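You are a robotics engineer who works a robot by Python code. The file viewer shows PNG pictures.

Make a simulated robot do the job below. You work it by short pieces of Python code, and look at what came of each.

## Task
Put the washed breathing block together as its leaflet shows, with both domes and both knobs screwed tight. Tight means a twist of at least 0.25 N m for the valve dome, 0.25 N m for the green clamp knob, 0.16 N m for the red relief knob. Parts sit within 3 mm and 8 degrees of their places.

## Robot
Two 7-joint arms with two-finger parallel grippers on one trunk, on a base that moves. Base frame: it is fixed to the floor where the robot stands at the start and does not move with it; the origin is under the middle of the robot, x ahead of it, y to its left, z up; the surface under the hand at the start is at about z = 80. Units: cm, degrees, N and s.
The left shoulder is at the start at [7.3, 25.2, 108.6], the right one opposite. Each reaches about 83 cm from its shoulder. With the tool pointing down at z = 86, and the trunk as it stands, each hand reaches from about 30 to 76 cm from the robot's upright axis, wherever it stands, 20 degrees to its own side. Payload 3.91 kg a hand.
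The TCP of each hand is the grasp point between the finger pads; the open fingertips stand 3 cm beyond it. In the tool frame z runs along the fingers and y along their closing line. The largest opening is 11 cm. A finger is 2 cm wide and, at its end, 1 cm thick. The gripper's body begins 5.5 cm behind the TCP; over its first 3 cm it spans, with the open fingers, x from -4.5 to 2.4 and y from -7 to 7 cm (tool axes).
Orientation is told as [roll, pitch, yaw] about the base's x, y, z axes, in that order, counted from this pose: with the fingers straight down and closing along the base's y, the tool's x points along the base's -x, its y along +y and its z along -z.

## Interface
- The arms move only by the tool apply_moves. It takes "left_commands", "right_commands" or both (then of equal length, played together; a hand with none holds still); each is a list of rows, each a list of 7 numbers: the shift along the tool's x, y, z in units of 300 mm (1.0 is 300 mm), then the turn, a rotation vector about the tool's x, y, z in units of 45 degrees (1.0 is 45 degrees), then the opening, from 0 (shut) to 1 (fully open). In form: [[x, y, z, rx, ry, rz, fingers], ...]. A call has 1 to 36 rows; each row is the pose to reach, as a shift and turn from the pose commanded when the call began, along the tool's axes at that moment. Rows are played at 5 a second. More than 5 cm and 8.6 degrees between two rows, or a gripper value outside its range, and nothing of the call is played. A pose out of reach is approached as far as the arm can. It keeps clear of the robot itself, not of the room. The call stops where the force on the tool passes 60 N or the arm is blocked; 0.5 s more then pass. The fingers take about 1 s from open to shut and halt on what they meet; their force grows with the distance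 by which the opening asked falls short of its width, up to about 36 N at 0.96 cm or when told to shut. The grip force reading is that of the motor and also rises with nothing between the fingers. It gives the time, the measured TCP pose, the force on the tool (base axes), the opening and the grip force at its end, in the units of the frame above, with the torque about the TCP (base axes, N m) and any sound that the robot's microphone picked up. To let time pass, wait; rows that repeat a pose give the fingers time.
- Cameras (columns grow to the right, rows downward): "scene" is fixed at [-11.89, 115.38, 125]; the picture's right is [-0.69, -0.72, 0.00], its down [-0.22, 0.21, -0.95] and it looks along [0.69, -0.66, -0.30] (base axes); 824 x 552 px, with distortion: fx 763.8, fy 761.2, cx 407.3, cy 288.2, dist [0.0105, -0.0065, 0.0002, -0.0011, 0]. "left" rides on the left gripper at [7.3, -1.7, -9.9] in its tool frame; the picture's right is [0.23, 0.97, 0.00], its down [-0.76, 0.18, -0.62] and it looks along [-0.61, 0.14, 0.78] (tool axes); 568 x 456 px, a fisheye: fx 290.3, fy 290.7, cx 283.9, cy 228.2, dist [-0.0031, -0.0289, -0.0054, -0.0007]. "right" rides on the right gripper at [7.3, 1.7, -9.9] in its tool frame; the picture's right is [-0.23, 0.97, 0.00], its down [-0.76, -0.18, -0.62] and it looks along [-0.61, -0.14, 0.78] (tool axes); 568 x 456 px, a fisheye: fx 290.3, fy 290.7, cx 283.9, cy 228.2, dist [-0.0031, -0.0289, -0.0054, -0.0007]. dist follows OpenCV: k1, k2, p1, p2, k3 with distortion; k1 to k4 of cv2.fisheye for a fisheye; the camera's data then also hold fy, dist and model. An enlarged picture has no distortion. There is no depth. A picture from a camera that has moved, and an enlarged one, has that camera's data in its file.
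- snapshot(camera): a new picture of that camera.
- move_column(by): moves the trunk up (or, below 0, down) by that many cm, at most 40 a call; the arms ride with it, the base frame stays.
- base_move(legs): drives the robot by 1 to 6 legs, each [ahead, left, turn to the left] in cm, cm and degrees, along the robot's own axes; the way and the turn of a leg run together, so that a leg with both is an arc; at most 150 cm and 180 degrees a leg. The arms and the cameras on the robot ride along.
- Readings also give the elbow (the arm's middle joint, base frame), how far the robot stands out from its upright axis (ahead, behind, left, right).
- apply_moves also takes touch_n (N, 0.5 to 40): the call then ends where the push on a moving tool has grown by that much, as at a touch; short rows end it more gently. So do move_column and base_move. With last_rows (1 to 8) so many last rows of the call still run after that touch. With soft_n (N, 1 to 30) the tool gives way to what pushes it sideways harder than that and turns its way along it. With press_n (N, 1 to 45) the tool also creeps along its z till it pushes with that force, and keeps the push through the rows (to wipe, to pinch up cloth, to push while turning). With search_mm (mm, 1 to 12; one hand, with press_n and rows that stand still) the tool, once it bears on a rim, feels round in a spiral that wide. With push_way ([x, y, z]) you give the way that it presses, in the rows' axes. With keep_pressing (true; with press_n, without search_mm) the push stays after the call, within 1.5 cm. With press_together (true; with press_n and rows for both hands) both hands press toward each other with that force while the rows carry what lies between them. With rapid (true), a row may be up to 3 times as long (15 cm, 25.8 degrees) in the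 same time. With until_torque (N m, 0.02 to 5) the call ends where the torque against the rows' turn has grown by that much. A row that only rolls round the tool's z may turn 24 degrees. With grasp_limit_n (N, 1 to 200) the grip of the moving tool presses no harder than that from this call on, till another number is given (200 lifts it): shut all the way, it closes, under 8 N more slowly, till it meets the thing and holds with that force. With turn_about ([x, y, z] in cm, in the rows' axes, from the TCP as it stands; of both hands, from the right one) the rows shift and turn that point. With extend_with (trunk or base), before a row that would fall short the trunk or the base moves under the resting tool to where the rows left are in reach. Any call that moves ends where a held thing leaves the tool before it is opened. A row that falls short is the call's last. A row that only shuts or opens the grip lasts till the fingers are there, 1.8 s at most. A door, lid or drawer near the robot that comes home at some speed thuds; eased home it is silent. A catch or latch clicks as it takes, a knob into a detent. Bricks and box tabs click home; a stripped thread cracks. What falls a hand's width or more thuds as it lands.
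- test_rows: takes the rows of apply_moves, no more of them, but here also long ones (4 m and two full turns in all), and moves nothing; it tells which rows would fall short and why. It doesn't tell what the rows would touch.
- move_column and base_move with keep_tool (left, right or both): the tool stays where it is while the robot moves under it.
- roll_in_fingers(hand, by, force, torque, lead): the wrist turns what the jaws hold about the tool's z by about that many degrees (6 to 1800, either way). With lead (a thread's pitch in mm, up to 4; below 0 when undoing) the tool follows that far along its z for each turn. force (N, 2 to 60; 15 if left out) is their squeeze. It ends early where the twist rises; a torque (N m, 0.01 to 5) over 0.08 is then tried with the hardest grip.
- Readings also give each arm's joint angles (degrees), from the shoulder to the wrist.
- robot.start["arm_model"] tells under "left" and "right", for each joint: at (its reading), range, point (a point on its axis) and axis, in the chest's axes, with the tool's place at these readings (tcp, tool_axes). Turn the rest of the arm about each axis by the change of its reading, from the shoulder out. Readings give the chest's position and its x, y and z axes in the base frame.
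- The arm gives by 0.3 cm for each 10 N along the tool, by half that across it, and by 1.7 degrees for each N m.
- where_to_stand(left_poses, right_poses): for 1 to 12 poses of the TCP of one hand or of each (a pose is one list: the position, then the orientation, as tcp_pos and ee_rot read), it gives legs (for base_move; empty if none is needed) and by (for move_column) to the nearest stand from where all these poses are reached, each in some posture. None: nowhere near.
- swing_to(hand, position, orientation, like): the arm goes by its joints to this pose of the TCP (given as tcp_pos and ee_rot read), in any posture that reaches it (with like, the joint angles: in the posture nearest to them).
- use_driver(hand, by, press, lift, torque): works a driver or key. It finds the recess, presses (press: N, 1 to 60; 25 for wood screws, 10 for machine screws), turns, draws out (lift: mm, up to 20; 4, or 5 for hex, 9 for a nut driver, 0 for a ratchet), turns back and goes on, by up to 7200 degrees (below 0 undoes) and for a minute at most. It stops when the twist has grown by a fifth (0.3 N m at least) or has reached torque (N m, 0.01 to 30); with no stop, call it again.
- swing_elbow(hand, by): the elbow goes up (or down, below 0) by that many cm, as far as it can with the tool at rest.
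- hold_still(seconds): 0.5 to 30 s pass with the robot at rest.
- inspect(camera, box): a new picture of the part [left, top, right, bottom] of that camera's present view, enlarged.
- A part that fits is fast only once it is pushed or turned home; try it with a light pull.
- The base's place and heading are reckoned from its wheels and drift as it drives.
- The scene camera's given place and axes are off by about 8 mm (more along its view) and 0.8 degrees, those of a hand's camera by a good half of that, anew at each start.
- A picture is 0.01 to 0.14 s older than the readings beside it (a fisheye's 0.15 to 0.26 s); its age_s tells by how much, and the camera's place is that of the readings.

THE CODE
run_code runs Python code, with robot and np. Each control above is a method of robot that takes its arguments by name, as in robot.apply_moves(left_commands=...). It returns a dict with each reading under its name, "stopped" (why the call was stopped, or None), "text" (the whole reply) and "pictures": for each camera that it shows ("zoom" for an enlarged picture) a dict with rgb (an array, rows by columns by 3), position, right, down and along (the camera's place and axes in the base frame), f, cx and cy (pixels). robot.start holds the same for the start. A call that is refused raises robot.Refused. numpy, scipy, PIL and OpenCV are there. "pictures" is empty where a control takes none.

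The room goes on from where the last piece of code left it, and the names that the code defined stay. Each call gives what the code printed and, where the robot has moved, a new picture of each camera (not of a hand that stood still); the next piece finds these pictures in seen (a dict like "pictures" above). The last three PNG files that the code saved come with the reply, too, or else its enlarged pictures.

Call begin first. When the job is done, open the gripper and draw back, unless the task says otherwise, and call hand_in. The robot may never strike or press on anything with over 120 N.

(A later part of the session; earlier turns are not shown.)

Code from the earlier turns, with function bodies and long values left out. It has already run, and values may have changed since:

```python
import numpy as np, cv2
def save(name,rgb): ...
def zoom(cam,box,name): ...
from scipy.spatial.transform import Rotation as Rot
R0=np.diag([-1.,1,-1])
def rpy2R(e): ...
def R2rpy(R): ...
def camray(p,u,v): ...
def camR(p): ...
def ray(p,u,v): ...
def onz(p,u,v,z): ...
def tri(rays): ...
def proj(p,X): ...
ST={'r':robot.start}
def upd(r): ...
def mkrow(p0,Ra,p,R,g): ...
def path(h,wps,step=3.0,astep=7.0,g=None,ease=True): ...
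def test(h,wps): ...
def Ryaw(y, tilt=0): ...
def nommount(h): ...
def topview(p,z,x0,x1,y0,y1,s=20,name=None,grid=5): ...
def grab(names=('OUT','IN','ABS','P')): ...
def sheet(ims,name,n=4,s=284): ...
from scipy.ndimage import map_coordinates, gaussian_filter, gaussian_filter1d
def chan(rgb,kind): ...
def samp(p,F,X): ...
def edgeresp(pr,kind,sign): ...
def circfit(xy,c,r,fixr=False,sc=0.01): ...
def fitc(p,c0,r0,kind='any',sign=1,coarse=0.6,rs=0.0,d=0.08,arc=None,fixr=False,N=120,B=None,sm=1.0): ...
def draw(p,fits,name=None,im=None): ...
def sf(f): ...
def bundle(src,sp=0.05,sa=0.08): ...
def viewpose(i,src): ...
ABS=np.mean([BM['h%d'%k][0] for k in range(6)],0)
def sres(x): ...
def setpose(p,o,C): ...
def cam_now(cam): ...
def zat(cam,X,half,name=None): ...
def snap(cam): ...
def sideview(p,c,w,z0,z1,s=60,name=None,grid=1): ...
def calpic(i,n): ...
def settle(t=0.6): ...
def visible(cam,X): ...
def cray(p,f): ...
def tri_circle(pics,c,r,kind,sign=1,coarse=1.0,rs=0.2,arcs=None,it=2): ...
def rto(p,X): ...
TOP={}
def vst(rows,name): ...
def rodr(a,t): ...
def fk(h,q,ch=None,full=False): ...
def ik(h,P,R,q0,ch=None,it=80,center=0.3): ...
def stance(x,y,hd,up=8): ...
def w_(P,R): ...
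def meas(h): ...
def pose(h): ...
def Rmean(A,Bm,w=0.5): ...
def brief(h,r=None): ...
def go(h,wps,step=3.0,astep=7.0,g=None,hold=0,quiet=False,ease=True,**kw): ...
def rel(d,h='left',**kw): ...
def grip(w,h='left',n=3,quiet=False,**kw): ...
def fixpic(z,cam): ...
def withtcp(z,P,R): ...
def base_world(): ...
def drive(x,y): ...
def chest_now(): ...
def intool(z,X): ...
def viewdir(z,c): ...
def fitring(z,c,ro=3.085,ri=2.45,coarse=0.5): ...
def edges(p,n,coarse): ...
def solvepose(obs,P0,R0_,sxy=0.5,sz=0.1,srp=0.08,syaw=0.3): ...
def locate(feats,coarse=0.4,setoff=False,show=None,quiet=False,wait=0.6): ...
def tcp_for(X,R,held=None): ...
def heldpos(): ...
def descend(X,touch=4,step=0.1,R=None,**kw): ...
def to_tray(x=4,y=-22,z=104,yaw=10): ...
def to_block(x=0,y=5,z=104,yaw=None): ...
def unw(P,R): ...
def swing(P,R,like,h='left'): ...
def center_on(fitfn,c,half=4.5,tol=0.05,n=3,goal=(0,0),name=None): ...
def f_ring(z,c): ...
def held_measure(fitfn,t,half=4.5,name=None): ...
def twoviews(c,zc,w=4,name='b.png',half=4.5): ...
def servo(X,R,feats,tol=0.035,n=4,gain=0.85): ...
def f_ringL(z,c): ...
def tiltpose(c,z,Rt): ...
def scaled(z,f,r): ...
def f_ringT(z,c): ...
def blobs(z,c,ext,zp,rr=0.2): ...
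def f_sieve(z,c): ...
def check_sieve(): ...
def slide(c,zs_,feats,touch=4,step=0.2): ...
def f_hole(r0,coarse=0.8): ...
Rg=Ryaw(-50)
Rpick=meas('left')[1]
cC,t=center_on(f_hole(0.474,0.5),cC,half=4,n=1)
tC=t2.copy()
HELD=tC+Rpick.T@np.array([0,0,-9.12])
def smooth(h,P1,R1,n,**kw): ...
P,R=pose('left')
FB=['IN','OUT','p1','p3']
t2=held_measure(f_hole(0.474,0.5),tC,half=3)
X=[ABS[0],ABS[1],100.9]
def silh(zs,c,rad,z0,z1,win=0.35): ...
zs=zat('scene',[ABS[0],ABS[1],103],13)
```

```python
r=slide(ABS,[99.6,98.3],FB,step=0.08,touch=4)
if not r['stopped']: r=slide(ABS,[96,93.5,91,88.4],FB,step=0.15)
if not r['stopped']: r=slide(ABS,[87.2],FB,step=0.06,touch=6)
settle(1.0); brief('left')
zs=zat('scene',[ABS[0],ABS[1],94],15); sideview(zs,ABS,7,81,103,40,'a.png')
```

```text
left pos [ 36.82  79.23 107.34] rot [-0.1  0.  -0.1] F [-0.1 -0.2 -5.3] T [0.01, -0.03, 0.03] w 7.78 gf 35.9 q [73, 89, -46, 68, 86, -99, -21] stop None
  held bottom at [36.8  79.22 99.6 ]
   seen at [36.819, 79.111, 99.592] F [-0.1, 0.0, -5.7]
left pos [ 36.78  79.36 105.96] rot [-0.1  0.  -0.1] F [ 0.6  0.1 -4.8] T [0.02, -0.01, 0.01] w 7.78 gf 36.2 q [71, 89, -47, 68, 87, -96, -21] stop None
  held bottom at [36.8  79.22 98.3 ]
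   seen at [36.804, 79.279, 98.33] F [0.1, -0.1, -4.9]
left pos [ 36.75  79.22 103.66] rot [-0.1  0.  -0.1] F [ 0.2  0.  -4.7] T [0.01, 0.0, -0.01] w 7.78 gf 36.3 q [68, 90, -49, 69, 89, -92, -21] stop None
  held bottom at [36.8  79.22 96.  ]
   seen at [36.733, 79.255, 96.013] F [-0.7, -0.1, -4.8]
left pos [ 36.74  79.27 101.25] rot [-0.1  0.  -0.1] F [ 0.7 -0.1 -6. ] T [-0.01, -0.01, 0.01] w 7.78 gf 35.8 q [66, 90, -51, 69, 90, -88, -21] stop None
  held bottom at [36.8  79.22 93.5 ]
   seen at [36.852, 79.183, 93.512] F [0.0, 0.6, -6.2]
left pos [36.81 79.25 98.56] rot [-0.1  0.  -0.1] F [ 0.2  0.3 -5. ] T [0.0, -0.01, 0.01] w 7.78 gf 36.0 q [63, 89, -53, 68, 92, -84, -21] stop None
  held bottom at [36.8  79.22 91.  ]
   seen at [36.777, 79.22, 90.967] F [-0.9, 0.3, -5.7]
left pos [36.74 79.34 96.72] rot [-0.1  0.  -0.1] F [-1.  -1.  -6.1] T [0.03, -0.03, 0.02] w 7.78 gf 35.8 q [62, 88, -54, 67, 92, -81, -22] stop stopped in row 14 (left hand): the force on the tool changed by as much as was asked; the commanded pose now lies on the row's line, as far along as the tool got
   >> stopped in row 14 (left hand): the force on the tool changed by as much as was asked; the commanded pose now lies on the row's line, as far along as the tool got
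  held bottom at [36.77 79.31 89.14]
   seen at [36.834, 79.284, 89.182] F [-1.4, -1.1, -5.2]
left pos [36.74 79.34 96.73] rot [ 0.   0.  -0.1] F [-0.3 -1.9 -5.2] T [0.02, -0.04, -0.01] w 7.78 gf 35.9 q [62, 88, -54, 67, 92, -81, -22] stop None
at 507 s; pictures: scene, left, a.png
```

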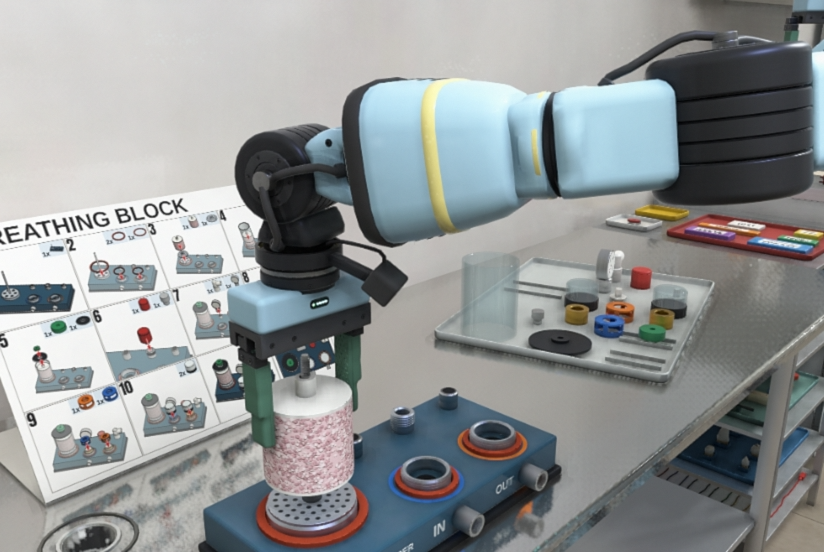

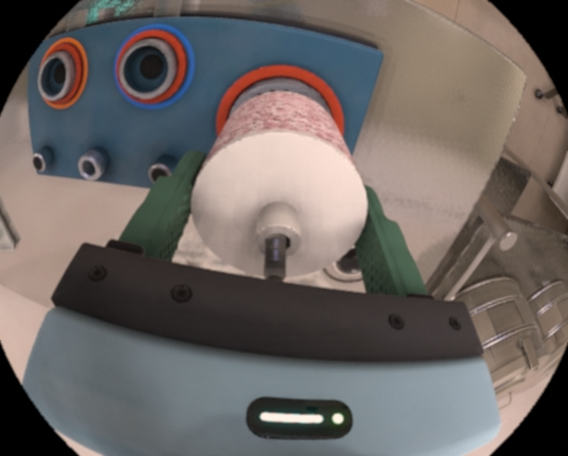

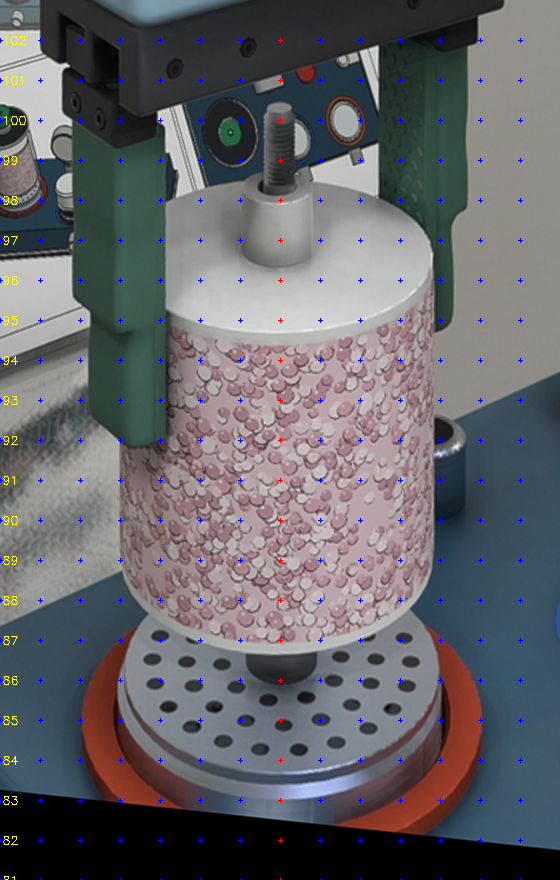

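```python
locate(FB,quiet=True); h=heldpos()
r=descend([ABS[0],ABS[1]-0.01,h[2]-0.2],touch=6,step=0.05)
r=slide(ABS,[88.1],FB,step=0.08,touch=6)
r=slide(ABS,[87.2],FB,step=0.05,touch=6)
settle(1.0); brief('left')
zs=zat('scene',[ABS[0],ABS[1],93],16); sideview(zs,ABS,7,81,103,40,'a.png')
```

```text
left pos [36.89 79.14 96.7 ] rot [-0.1  0.  -0.1] F [-0.4  0.1 -5.4] T [-0.01, -0.02, -0.01] w 7.78 gf 36.0 q [61, 88, -54, 68, 93, -81, -21] stop None
  held bottom at [36.8  79.21 89.  ]
left pos [36.71 79.28 95.85] rot [-0.1  0.  -0.1] F [ 0.4  0.  -4.9] T [-0.03, -0.02, -0.02] w 7.78 gf 35.9 q [60, 88, -54, 67, 93, -80, -22] stop None
  held bottom at [36.8  79.22 88.1 ]
   seen at [36.796, 79.184, 88.197] F [-0.8, 1.2, -4.7]
left pos [36.79 79.23 95.29] rot [-0.1  0.  -0.1] F [-0.7 -0.2 -4.6] T [0.0, 0.02, 0.0] w 7.78 gf 36.2 q [60, 88, -54, 67, 93, -79, -22] stop stopped in row 17 (left hand): the force on the tool changed by as much as was asked; the commanded pose now lies on the row's line, as far along as the tool got
   >> stopped in row 17 (left hand): the force on the tool changed by as much as was asked; the commanded pose now lies on the row's line, as far along as the tool got
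  held bottom at [36.82 79.2  87.71]
   seen at [36.83, 79.182, 87.694] F [-0.2, 0.3, -5.7]
left pos [36.8  79.25 95.3 ] rot [-0.1  0.  -0.1] F [ 0.1 -0.5 -4.8] T [0.0, -0.01, 0.02] w 7.78 gf 36.0 q [60, 88, -54, 67, 93, -79, -22] stop None
at 518 s; pictures: scene, left, a.png
```

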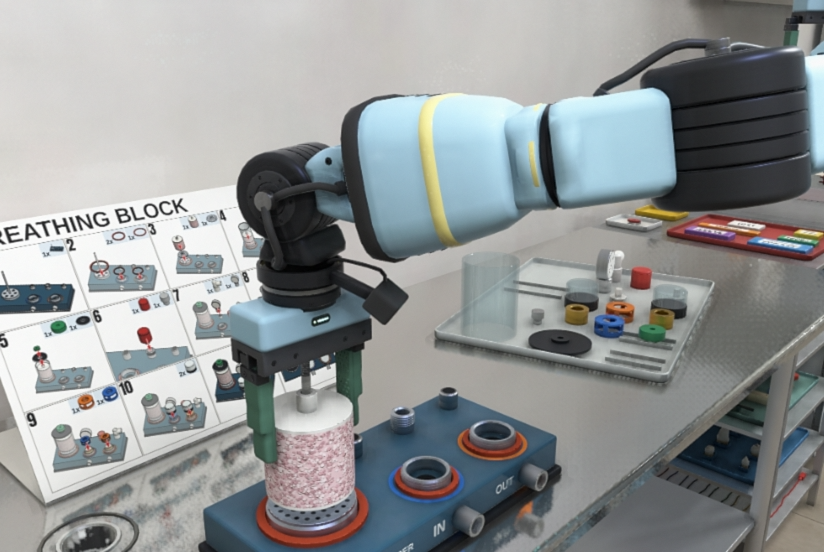

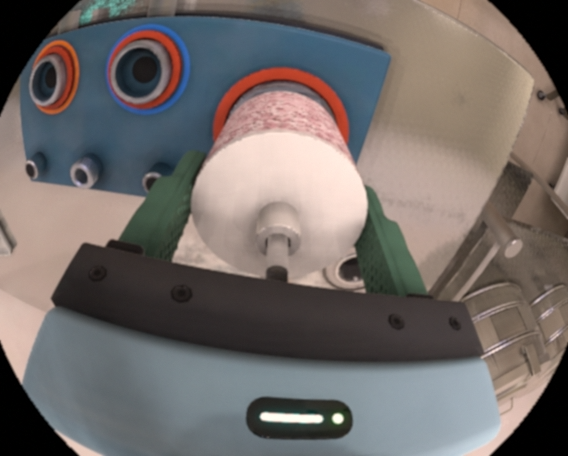

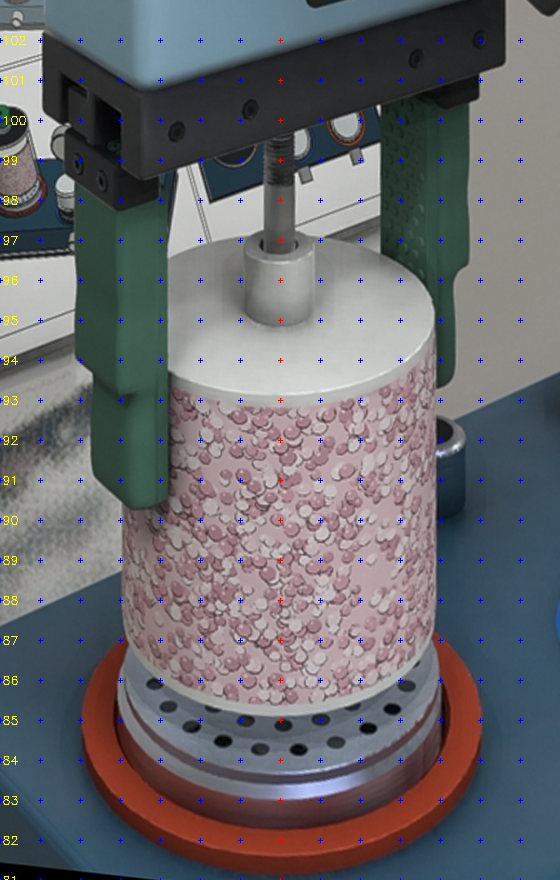

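```python
grip(9.5,n=5)
P,R=pose('left'); r=go('left',[(P+[0,0,11],R)],step=1.5)
print(test('left',[([45,50,107],R0),([60,25,102],R0),([61,25,90],R0)]))
r=go('left',[([45,50,107],R0),([61.5,25,102],Ryaw(-20))],g=1.0,step=3.5); settle()
z=zat('left',[62,25.5,88],9,'a.png')
a=topview(z,92.3,55,69,19,33,50,grid=1); b=topview(z,80.45,55,69,19,33,50,grid=1); vst([[a,b]],'b.png')
zs=zat('scene',[62,25.5,86],14); sideview(zs,[62,25.5],6,78,95,50,'c.png')
```

```text
left pos [36.74 79.2  95.3 ] rot [-0.1  0.  -0.1] F [-0.4 -0.5 -0.8] T [-0.02, -0.02, 0.02] w 9.51 gf 0.1 q [60, 88, -54, 67, 93, -79, -22] stop None
left pos [ 36.58  79.02 106.25] rot [-0.1  0.  -0.1] F [ 0.1 -0.4 -0.2] T [0.01, 0.02, -0.02] w 9.51 gf 0.1 q [68, 89, -44, 69, 87, -97, -21] stop None
every row is in reach
left pos [ 61.42  25.08 101.64] rot [  0.2   0.2 -20.1] F [-0.8  0.5 -0.2] T [0.0, -0.01, 0.01] w 10.95 gf 0.0 q [95, 24, -69, 69, 73, -101, 22] stop None
at 527 s; pictures: scene, left, a.png, b.png, c.png
```

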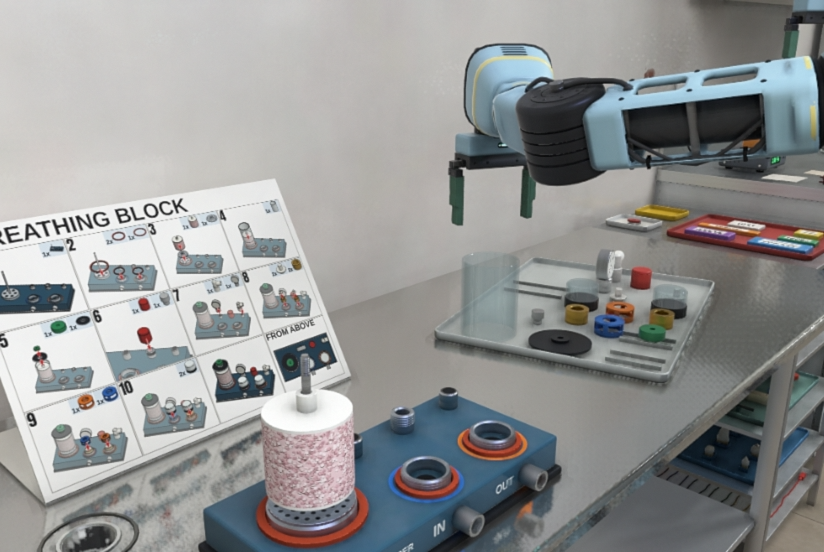

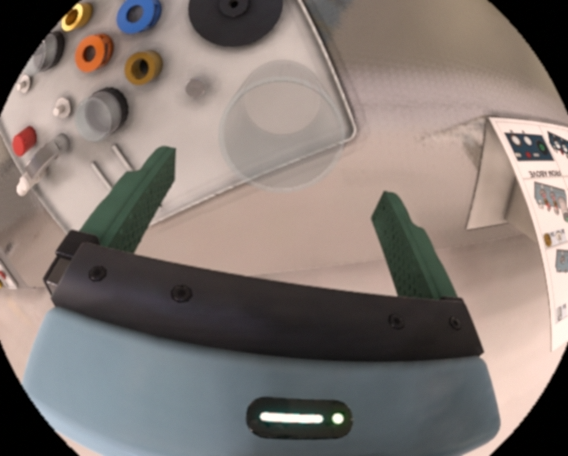

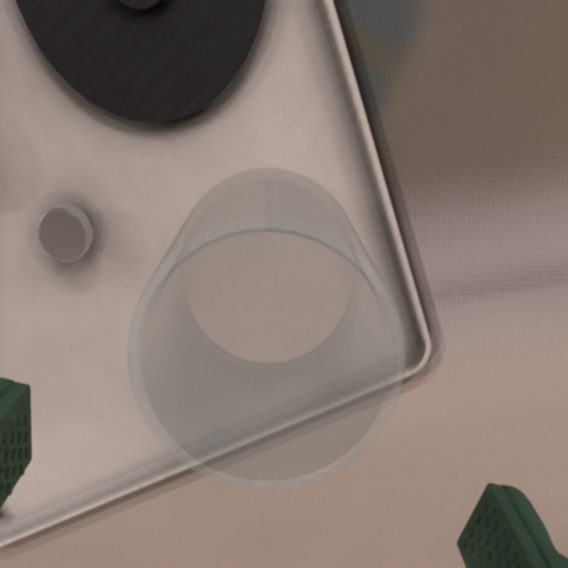

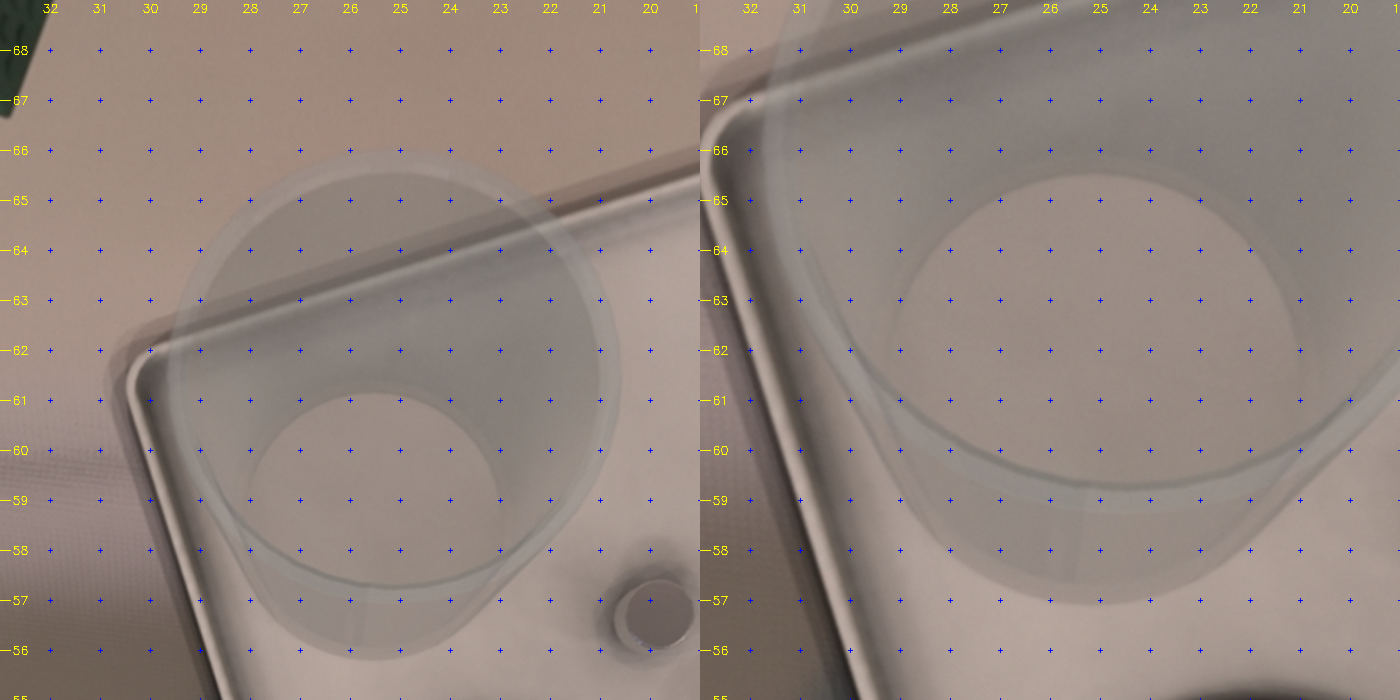

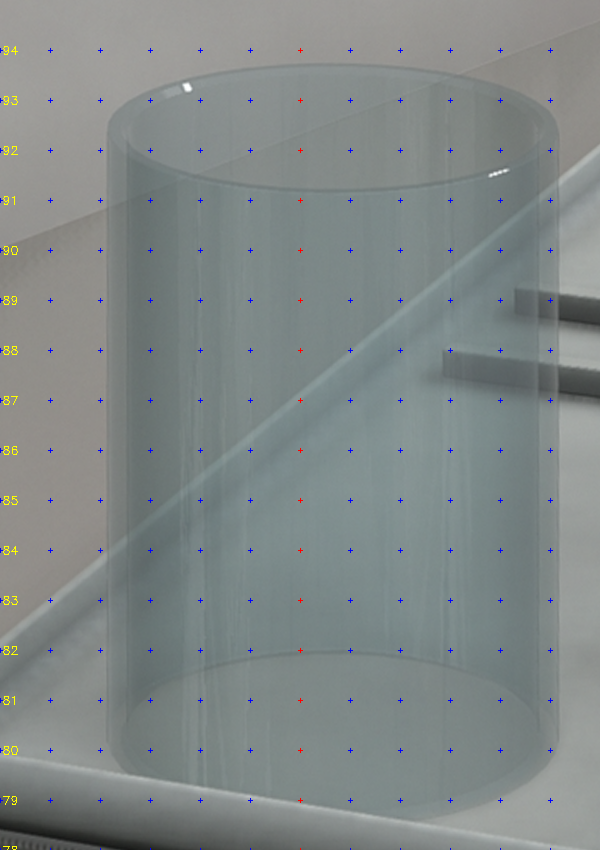

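```python
def f_tube(z,c):
    a=viewdir(z,c); c=np.array(c,float)
    ft=fitc(z,c,4.52,'any',coarse=0.25,arc=(a-95,a+95),fixr=True,sm=1.5,d=0.1)
    fb=fitc(z,c-[0,0,11.95],4.52,'any',coarse=0.25,arc=(a+130,a+230),fixr=True,sm=1.5,d=0.12)
    print('   bottom in tool',intool(z,fb['c']),fb['inl'])
    return ft['c'],[ft,fb]
cT=np.array([61.42,25.1,92.4]); Rg=Ryaw(-20)
r=go('left',([cT[0],cT[1],96.5],Rg),step=1.2)
cT,t=center_on(f_tube,cT,half=7,tol=0.1,name='a.png')
P,R=pose('left'); r=go('left',([P[0],P[1],90.9],R),step=0.3,touch_n=2.5)
settle(); z=zat('left',cT-[0,0,3],8); c,fs=f_tube(z,cT); print(c,intool(z,c),[f['inl'] for f in fs]); draw(z,fs,'b.png')
```

```text
left pos [61.39 25.1  96.57] rot [  0.2   0.1 -20. ] F [0.5 0.4 0.2] T [-0.01, -0.01, 0.01] w 10.95 gf 0.1 q [90, 24, -70, 68, 70, -96, 21] stop None
   bottom in tool [ 0.01 -0.   16.09] 1.0
  part at [61.12 24.93 92.4 ] in tool [0.228, -0.296, 4.136] [(np.float64(4.52), np.float64(0.3)), (np.float64(4.52), np.float64(1.0))]
   bottom in tool [-0.2   0.22 16.05] 1.0
  part at [61.09 25.04 92.4 ] in tool [0.095, -0.048, 4.102] [(np.float64(4.52), np.float64(0.3)), (np.float64(4.52), np.float64(1.0))]
   bottom in tool [-0.24  0.3  16.04] 1.0
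  part at [61.05 24.98 92.4 ] in tool [0.081, 0.052, 4.089] [(np.float64(4.52), np.float64(0.27)), (np.float64(4.52), np.float64(1.0))]
left pos [61.13 24.9  90.86] rot [  0.2   0.1 -20. ] F [-0.1  0.4  0. ] T [-0.05, 0.02, -0.01] w 10.95 gf 0.1 q [86, 23, -72, 66, 68, -90, 20] stop None
   bottom in tool [-0.27  0.38 10.39] 1.0
[60.82 25.25 92.4 ] [ 0.33  0.22 -1.56] [np.float64(0.06349206349206349), np.float64(1.0)]
at 538 s; pictures: scene, left, a.png, b.png
```

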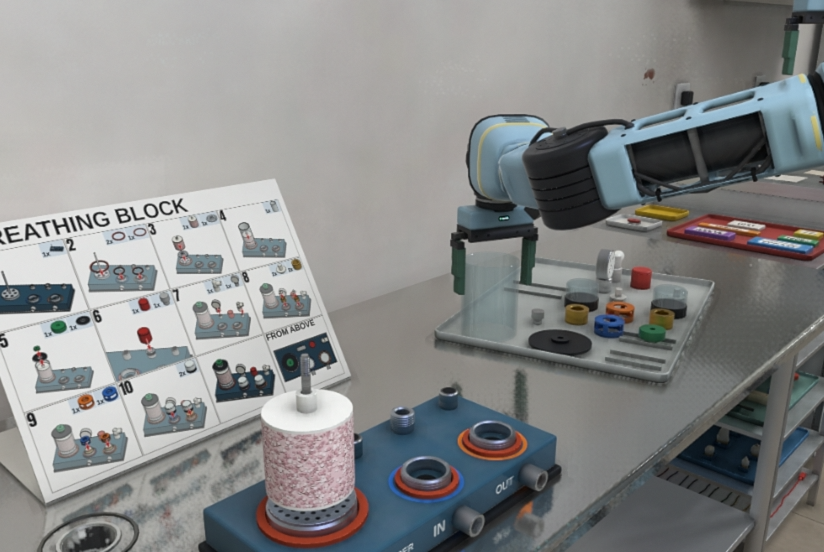

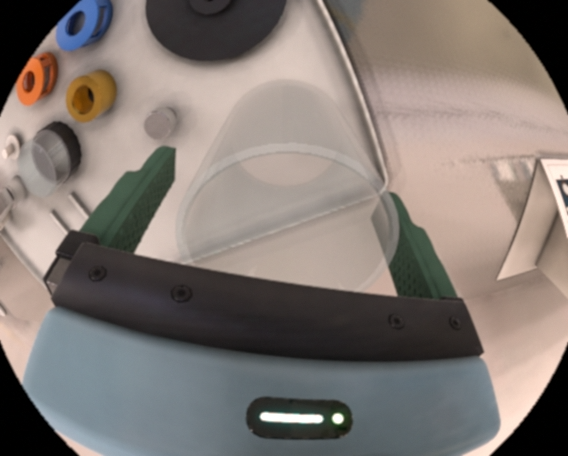

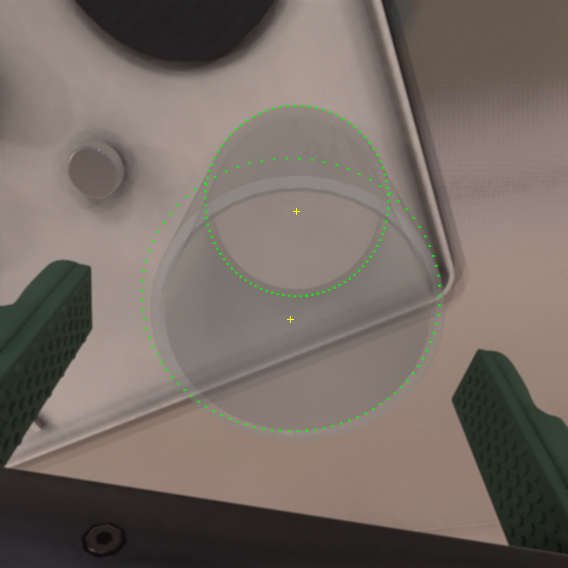

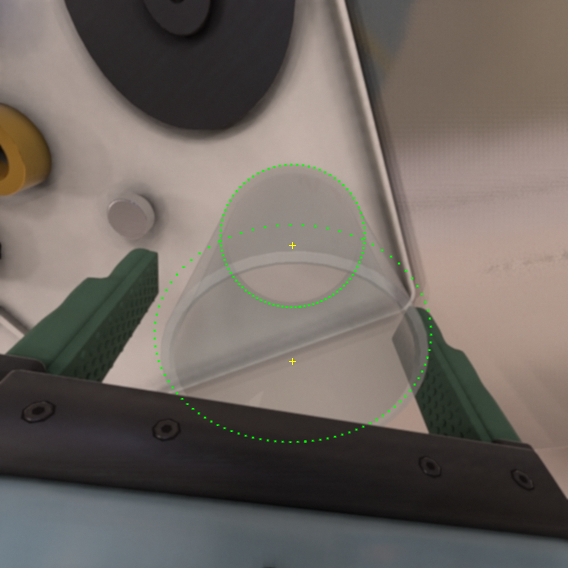

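```python
def f_tubeb(z,c):
    a=viewdir(z,c)
    fb=fitc(z,c,4.52,'any',coarse=0.25,arc=(a+125,a+235),fixr=True,sm=1.2,d=0.12); return fb['c'],[fb]
cTb=np.array([61.42,25.12,80.45])
cTb,t=center_on(f_tubeb,cTb,half=6.5,tol=0.08,n=4)
grip(0,n=7,grasp_limit_n=200); settle(); Rpick=meas('left')[1]
cTb,t=center_on(f_tubeb,cTb,half=6.5,n=1)
P,R=pose('left'); r=smooth('left',P+[0,0,1.2],R,6); settle(1.5); brief('left')
tT=held_measure(f_tubeb,t,half=6.5,name='a.png')
```

```text
part at [61.46 25.24 80.45] in tool [-0.273, 0.383, 10.4] [(np.float64(4.52), np.float64(1.0))]
  part at [61.38 25.24 80.45] in tool [-0.003, 0.019, 10.369] [(np.float64(4.52), np.float64(1.0))]
left pos [61.38 25.26 90.81] rot [  0.1   0.  -20. ] F [0.9 0.  0.1] T [0.0, 0.04, 0.0] w 9.01 gf 36.2 q [86, 23, -72, 65, 68, -90, 19] stop None
  part at [61.4  25.18 80.45] in tool [-0.041, -0.031, 10.373] [(np.float64(4.52), np.float64(1.0))]
left pos [61.37 25.06 92.13] rot [  0.1   0.  -20. ] F [ 0.3  0.7 -1.2] T [0.04, 0.0, 0.02] w 9.01 gf 36.3 q [87, 23, -72, 66, 69, -91, 20] stop None
left pos [61.37 25.06 92.11] rot [  0.1   0.  -20. ] F [-0.2  0.1 -2.5] T [0.03, -0.06, 0.01] w 9.01 gf 36.4 q [87, 23, -72, 66, 69, -91, 20] stop None
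  held [-0.016, -0.038, 10.373] [(4.52, 1.0)]
at 546 s; pictures: scene, left, a.png
```

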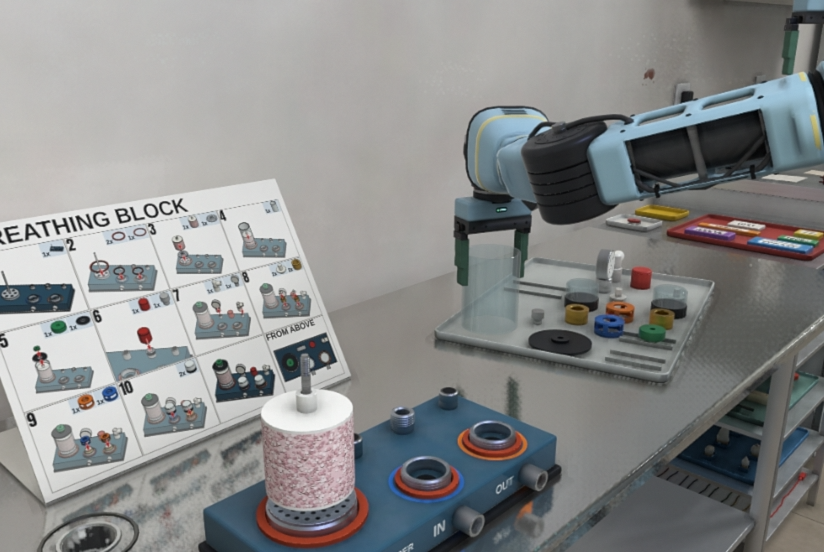

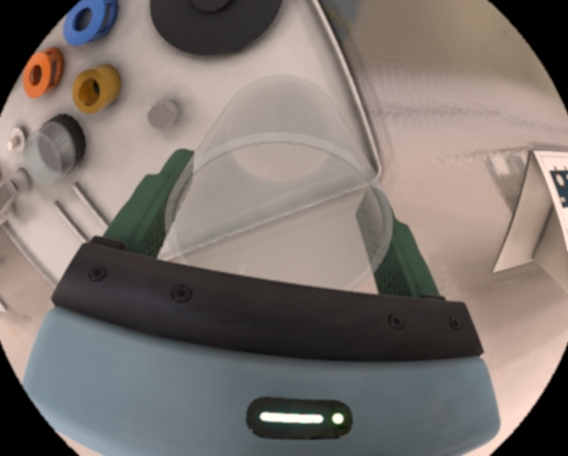

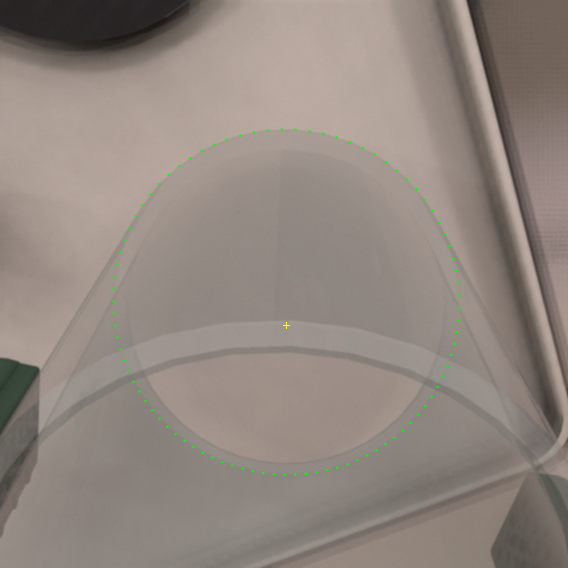

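```python
HELD=np.array([-0.025,-0.035,10.37])
wp=[([61,25,100],Rg),([48,38,105],R0),(tcp_for([39,62,101.5],R0),R0),(tcp_for([ABS[0],ABS[1],101.5],R0),R0),(tcp_for([ABS[0],ABS[1],85],R0),R0)]
tt=test('left',wp); print(tt)
if 'every row' in tt:
    for (P,R),n in zip(wp[:4],(12,22,28,24)):
        r=smooth('left',P,R,n)
        if r.get('stopped') or r.get('short'): break
    locate(FB)
    zs=zat('scene',[ABS[0],ABS[1],104],18); sideview(zs,ABS,6.5,92,115,40,'a.png'); silh(zs,ABS,4.52,102,104,0.25)
```

```text
every row is in reach
left pos [ 61.02  24.96 100.05] rot [  0.1   0.  -20. ] F [-0.4  0.3 -2.3] T [0.02, 0.01, -0.01] w 9.01 gf 36.0 q [93, 24, -68, 70, 72, -100, 22] stop None
left pos [ 48.09  37.92 104.98] rot [0.1 0.  0.1] F [ 0.1  0.6 -2.2] T [-0.02, 0.0, -0.01] w 9.01 gf 36.2 q [90, 56, -64, 108, 84, -104, 49] stop None
left pos [ 39.09  62.07 111.87] rot [ 0.1  0.  -0.1] F [-0.1 -0.3 -1.9] T [-0.01, 0.02, -0.01] w 9.01 gf 36.1 q [88, 88, -54, 100, 92, -106, 12] stop None
left pos [ 36.69  79.18 111.84] rot [ 0.1  0.  -0.1] F [ 0.4  0.  -1.7] T [0.02, 0.01, 0.02] w 9.01 gf 36.9 q [87, 86, -50, 66, 80, -108, -22] stop None
loc [('IN', np.float64(1.0)), ('OUT', np.float64(1.0)), ('p1', np.float64(1.0)), ('p3', np.float64(1.0))] corr [-0.02  0.08 -0.06 -0.02  0.02  0.02] rms 0.007 P [36.778, 79.246, 111.764] rot [ 0.07 -0.05 -0.03]
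  silhouette z 102.0-104.0: offset 0.113 radius 4.425  right dir [-0.59 -0.81]
at 565 s; pictures: scene, left, a.png
```

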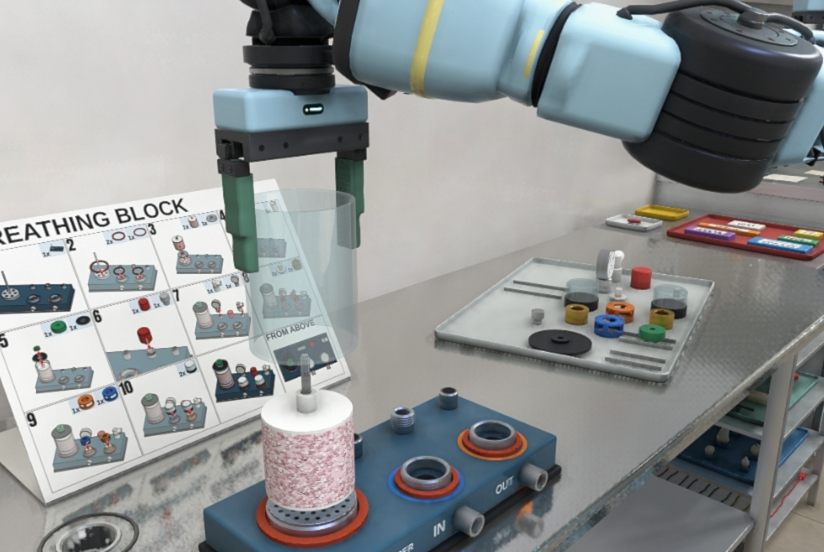

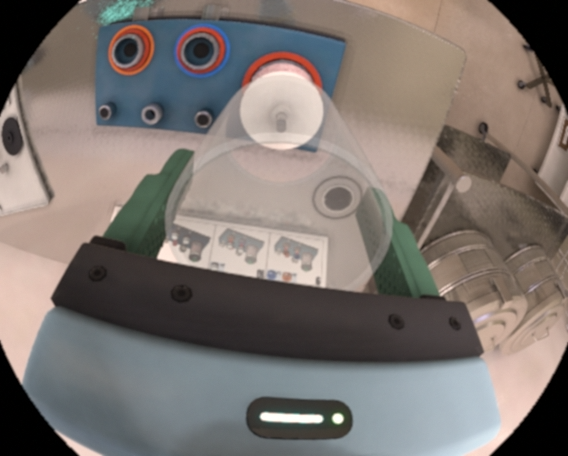

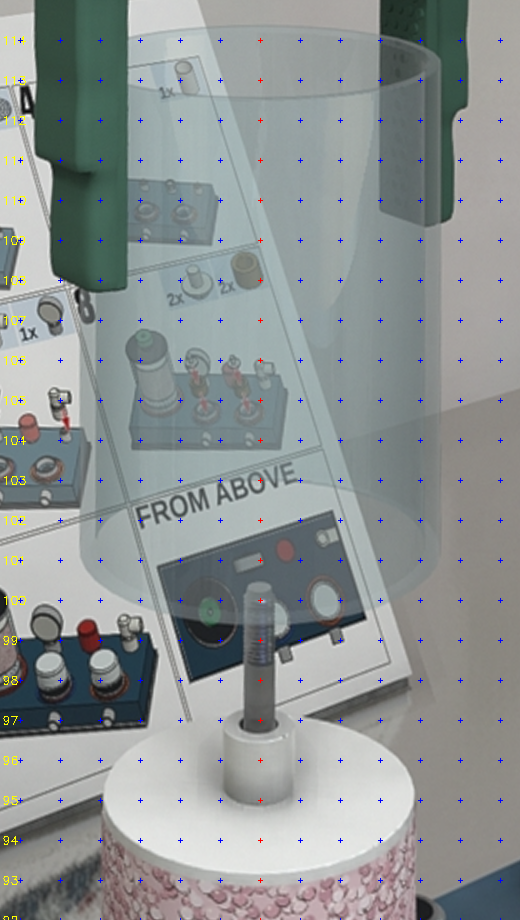

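```python
r=slide(ABS,[98,95.8],FB,step=0.25,touch=4)
if not r['stopped']: r=slide(ABS,[94.3,91.5,88.5,86.7],FB,step=0.15,touch=4)
if not r['stopped']: r=slide(ABS,[84.9],FB,step=0.07,touch=5)
settle(1.0); brief('left')
zs=zat('scene',[ABS[0],ABS[1],91],17); sideview(zs,ABS,7,80,102,42,'a.png')
```

```text
left pos [ 36.65  79.4  108.3 ] rot [ 0.1  0.  -0. ] F [-0.2  0.6 -1.5] T [-0.04, -0.02, 0.0] w 9.01 gf 36.2 q [82, 88, -53, 68, 84, -101, -21] stop None
  held bottom at [36.8  79.22 98.  ]
   seen at [36.813, 79.274, 97.925] F [-0.7, -0.2, -0.4]
left pos [ 36.63  79.13 106.23] rot [ 0.1  0.1 -0.1] F [-0.2 -0.6 -2.1] T [-0.02, -0.01, 0.0] w 9.01 gf 35.9 q [79, 90, -55, 69, 87, -96, -21] stop None
  held bottom at [36.8  79.22 95.8 ]
   seen at [36.694, 79.114, 95.845] F [0.0, -0.3, -1.7]
left pos [ 36.81  79.18 104.88] rot [ 0.  0. -0.] F [-0.1 -0.3 -1.4] T [-0.01, 0.0, -0.03] w 9.01 gf 36.2 q [78, 90, -56, 69, 88, -94, -21] stop None
  held bottom at [36.8  79.22 94.3 ]
   seen at [36.823, 79.215, 94.371] F [0.2, 0.0, -2.3]
left pos [ 36.76  79.31 101.87] rot [ 0.   0.  -0.1] F [ 0.2  1.  -1.5] T [0.02, 0.05, 0.02] w 9.01 gf 36.0 q [74, 89, -58, 68, 90, -89, -21] stop None
  held bottom at [36.8  79.22 91.5 ]
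   seen at [36.908, 79.229, 91.482] F [-0.6, 0.7, -1.4]
left pos [36.64 79.32 98.84] rot [ 0.   0.  -0.1] F [ 0.1  0.7 -0.9] T [0.02, 0.01, 0.06] w 9.01 gf 36.5 q [71, 89, -61, 68, 92, -84, -21] stop None
  held bottom at [36.8  79.22 88.5 ]
   seen at [36.739, 79.254, 88.486] F [-0.2, 0.0, -1.1]
left pos [36.79 79.2  97.03] rot [ 0.  0. -0.] F [ 0.2 -0.6 -1.9] T [0.04, -0.01, -0.02] w 9.01 gf 35.7 q [70, 89, -62, 68, 93, -81, -21] stop None
  held bottom at [36.8  79.22 86.7 ]
   seen at [36.837, 79.151, 86.63] F [0.0, 0.3, -1.9]
left pos [36.71 79.04 95.79] rot [ 0.  0. -0.] F [ 0.2  0.6 -0.1] T [-0.02, 0.0, 0.02] w 9.01 gf 36.1 q [68, 88, -62, 67, 93, -79, -21] stop stopped in row 24 (left hand): the force on the tool changed by as much as was asked; the commanded pose now lies on the row's line, as far along as the tool got
   >> stopped in row 24 (left hand): the force on the tool changed by as much as was asked; the commanded pose now lies on the row's line, as far along as the tool got
  held bottom at [36.73 79.01 85.42]
   seen at [36.806, 79.181, 85.333] F [1.1, 0.0, -0.1]
left pos [36.71 79.04 95.79] rot [ 0.  0. -0.] F [ 0.6 -0.3  0.4] T [-0.03, 0.0, -0.01] w 9.01 gf 36.4 q [68, 88, -62, 67, 93, -79, -21] stop None
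at 595 s; pictures: scene, left, a.png
```

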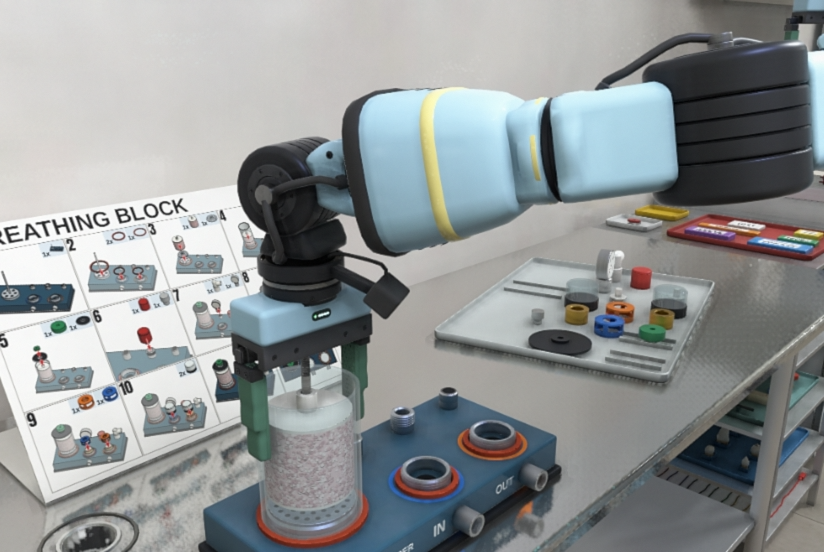

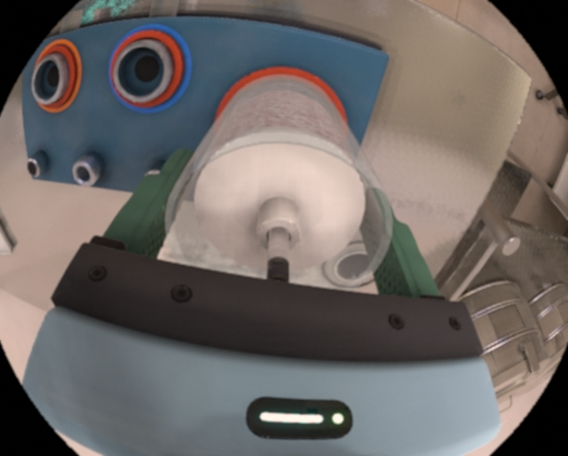

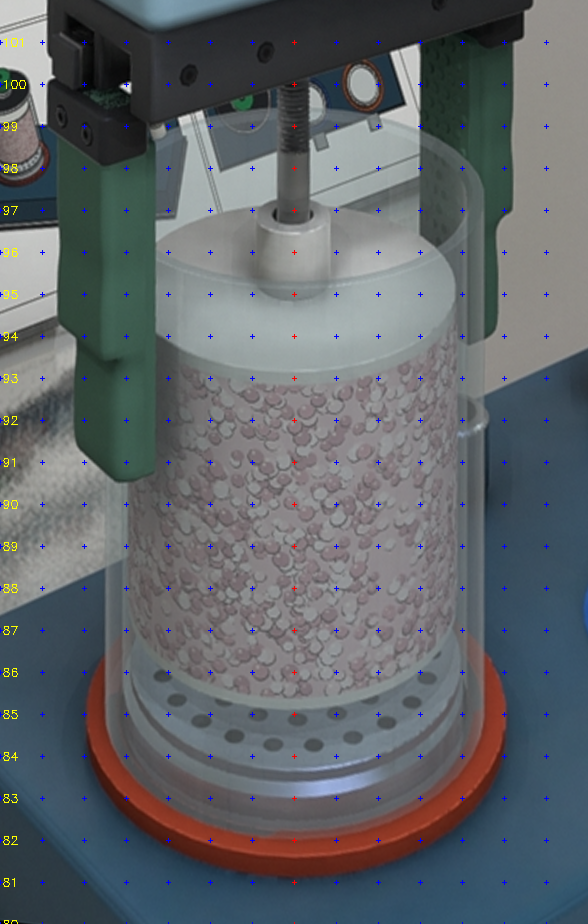

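```python
grip(10.6,n=5)
P,R=pose('left'); r=go('left',[(P+[0,0,11],R)],step=1.5)
cD=TOP['lid'].copy(); Rg=Ryaw(-73)
wp=[([45,50,107],Ryaw(-20)),([cD[0],cD[1],100],Rg),([cD[0],cD[1],91],Rg)]
print(test('left',wp+[([cD[0],cD[1],83.4],Rg)]))
r=go('left',wp,g=10.6/11,step=3.5)
def f_lid(z,c):
    a=viewdir(z,c); f=fitc(z,c,4.75,'dark',coarse=0.5,rs=0.06,arc=[(a-70,a+70)],d=0.1)
    fh=fitc(z,f['c']+[0,0,0.56],0.478,'dark',coarse=0.15,fixr=True); print('   hole in tool',intool(z,fh['c']),round(fh['inl'],2))
    return f['c'],[f,fh]
cD,t=center_on(f_lid,cD-[0,0,0.56],half=7,n=1,name='a.png')
z=zat('left',cD,12); topview(z,81,40,60,12,32,36,'b.png',grid=1)
```

```text
left pos [36.82 79.37 95.73] rot [ 0.  0. -0.] F [-1.   0.2 -0.4] T [-0.01, 0.02, -0.01] w 10.61 gf 0.1 q [68, 88, -62, 67, 93, -79, -21] stop None
left pos [ 36.82  79.32 106.89] rot [ 0.  0. -0.] F [-0.2  0.  -0.6] T [0.01, 0.0, 0.01] w 10.61 gf 0.1 q [77, 89, -51, 68, 86, -98, -21] stop None
every row is in reach
left pos [49.87 22.12 91.2 ] rot [  0.   -0.2 -73. ] F [ 0.  -0.1  0.1] T [0.06, -0.02, -0.01] w 10.61 gf 0.0 q [81, 33, -74, 98, 68, -94, -11] stop None
   hole in tool [-0.18  0.1   9.31] 0.82
  part at [49.98 21.93 81.25] in tool [-0.19, 0.091, 9.866] [(np.float64(4.773), np.float64(1.0)), (np.float64(0.478), np.float64(0.82))]
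at 605 s; pictures: scene, left, a.png, b.png
```

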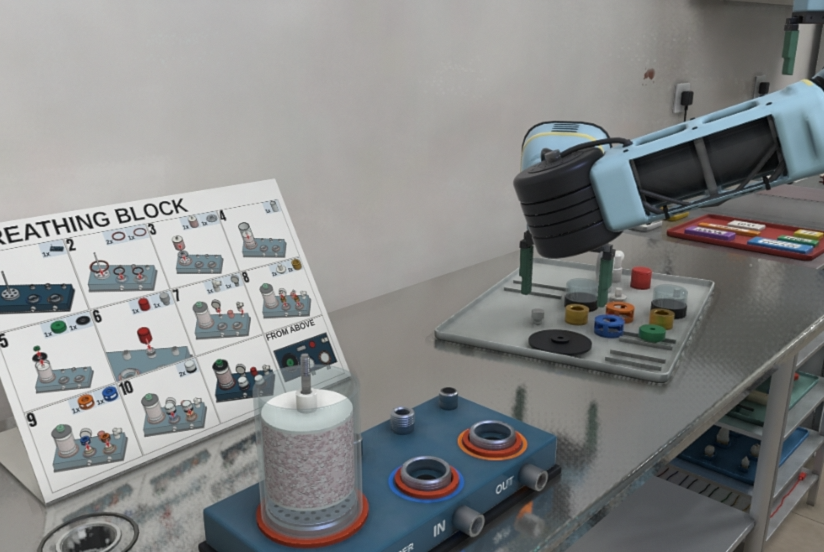

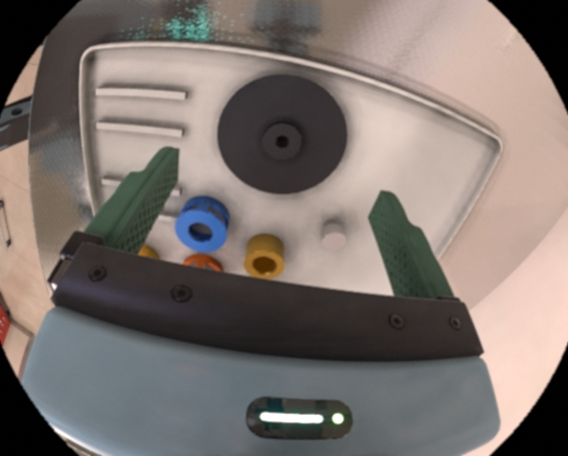

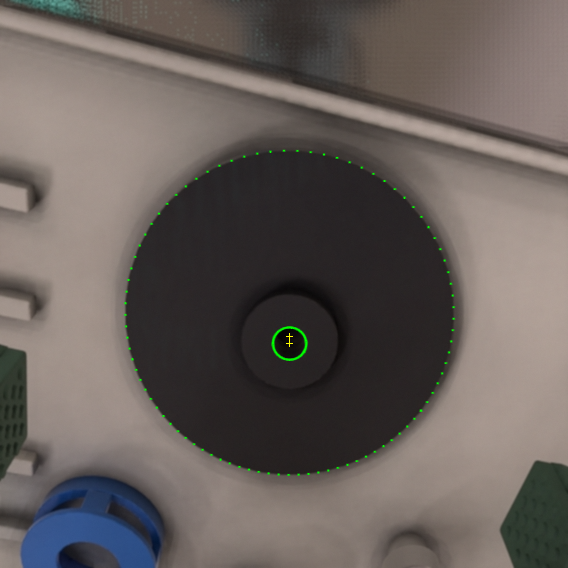

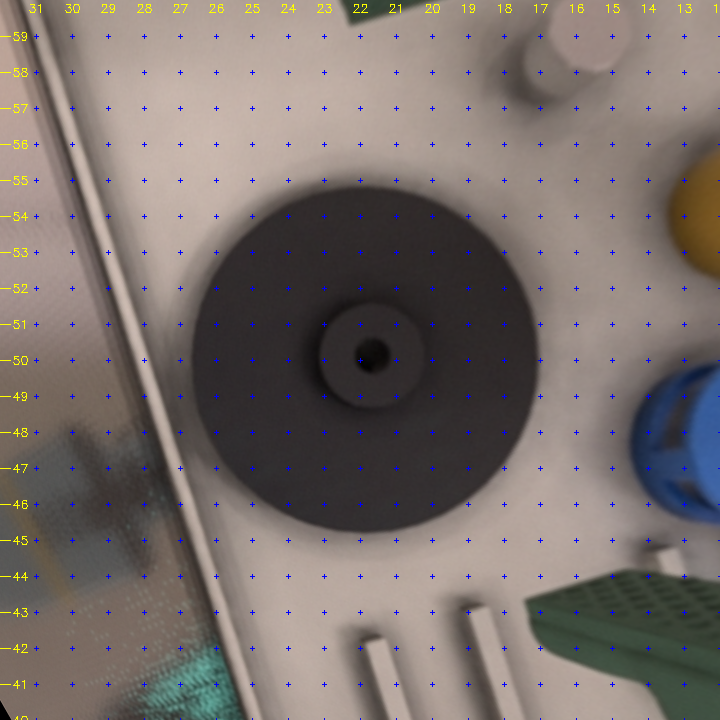

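```python
print(ST['r']['left_elbow'])
r=go('left',([cD[0],cD[1],85.5],Rg),step=1.2)
cD,t=center_on(f_lid,cD,half=7,tol=0.08)
P,R=pose('left'); r=go('left',([P[0],P[1],83.2],R),step=0.12,touch_n=2.5,ease=False)
r=rel([0,0,0.1],hold=2,quiet=True)
cD,t=center_on(f_lid,cD,half=7,n=1)
grip(0,n=6,grasp_limit_n=26); settle()
cD,t=center_on(f_lid,cD,half=7,n=1)
P,R=pose('left'); r=smooth('left',P+[0,0,2.5],R,8)
tD=held_measure(f_lid,t,half=7,name='a.png'); print(ST['r']['left_elbow'])
zs=zat('scene',cD+[0,0,2.5],9); sideview(zs,cD,6.5,80,88,65,'b.png')
```

```text
[31.82, 47.31, 109.24]
left pos [49.87 21.78 85.5 ] rot [  0.   -0.2 -73. ] F [ 0.3  0.3 -0.6] T [0.01, 0.02, 0.02] w 10.61 gf 0.0 q [76, 31, -76, 93, 64, -88, -14] stop None
   hole in tool [0.08 0.07 3.77] 0.97
  part at [49.92 21.89 81.25] in tool [0.06, 0.072, 4.327] [(np.float64(4.759), np.float64(1.0)), (np.float64(0.478), np.float64(0.97))]
   hole in tool [ 0.04 -0.02  3.76] 0.96
  part at [49.91 21.89 81.25] in tool [0.023, -0.019, 4.317] [(np.float64(4.752), np.float64(1.0)), (np.float64(0.478), np.float64(0.96))]
left pos [50.   21.7  83.47] rot [  0.   -0.2 -73. ] F [-0.2  0.4  0. ] T [-0.02, 0.01, -0.03] w 10.61 gf 0.0 q [75, 30, -77, 91, 62, -86, -15] stop stopped in row 20 (left hand): the force on the tool changed by as much as was asked; the commanded pose now lies on the row's line, as far along as the tool got
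   >> stopped in row 20 (left hand): the force on the tool changed by as much as was asked; the commanded pose now lies on the row's line, as far along as the tool got
   hole in tool [ 0.11 -0.11  1.63] 0.74
  part at [49.94 21.93 81.25] in tool [0.084, -0.115, 2.193] [(np.float64(4.721), np.float64(1.0)), (np.float64(0.478), np.float64(0.74))]
left pos [50.11 21.95 83.35] rot [ -0.1  -0.2 -73. ] F [0.3 0.2 0.4] T [-0.02, 0.02, 0.0] w 9.5 gf 24.4 q [75, 30, -77, 91, 63, -86, -15] stop None
   hole in tool [ 0.11 -0.03  1.63] 0.78
  part at [50.01 21.95 81.25] in tool [0.08, -0.033, 2.192] [(np.float64(4.714), np.float64(1.0)), (np.float64(0.478), np.float64(0.78))]
left pos [50.2  21.9  86.03] rot [  0.   -0.2 -73. ] F [-0.6 -0.8 -0.9] T [-0.01, -0.01, 0.01] w 9.5 gf 24.5 q [76, 31, -76, 93, 64, -89, -14] stop None
   hole in tool [ 0.13 -0.03  1.63] 0.78
  held [0.095, -0.031, 2.192] [(4.724, 0.98), (0.478, 0.78)]
[31.46, 46.4, 106.68]
at 621 s; pictures: scene, left, a.png, b.png
```

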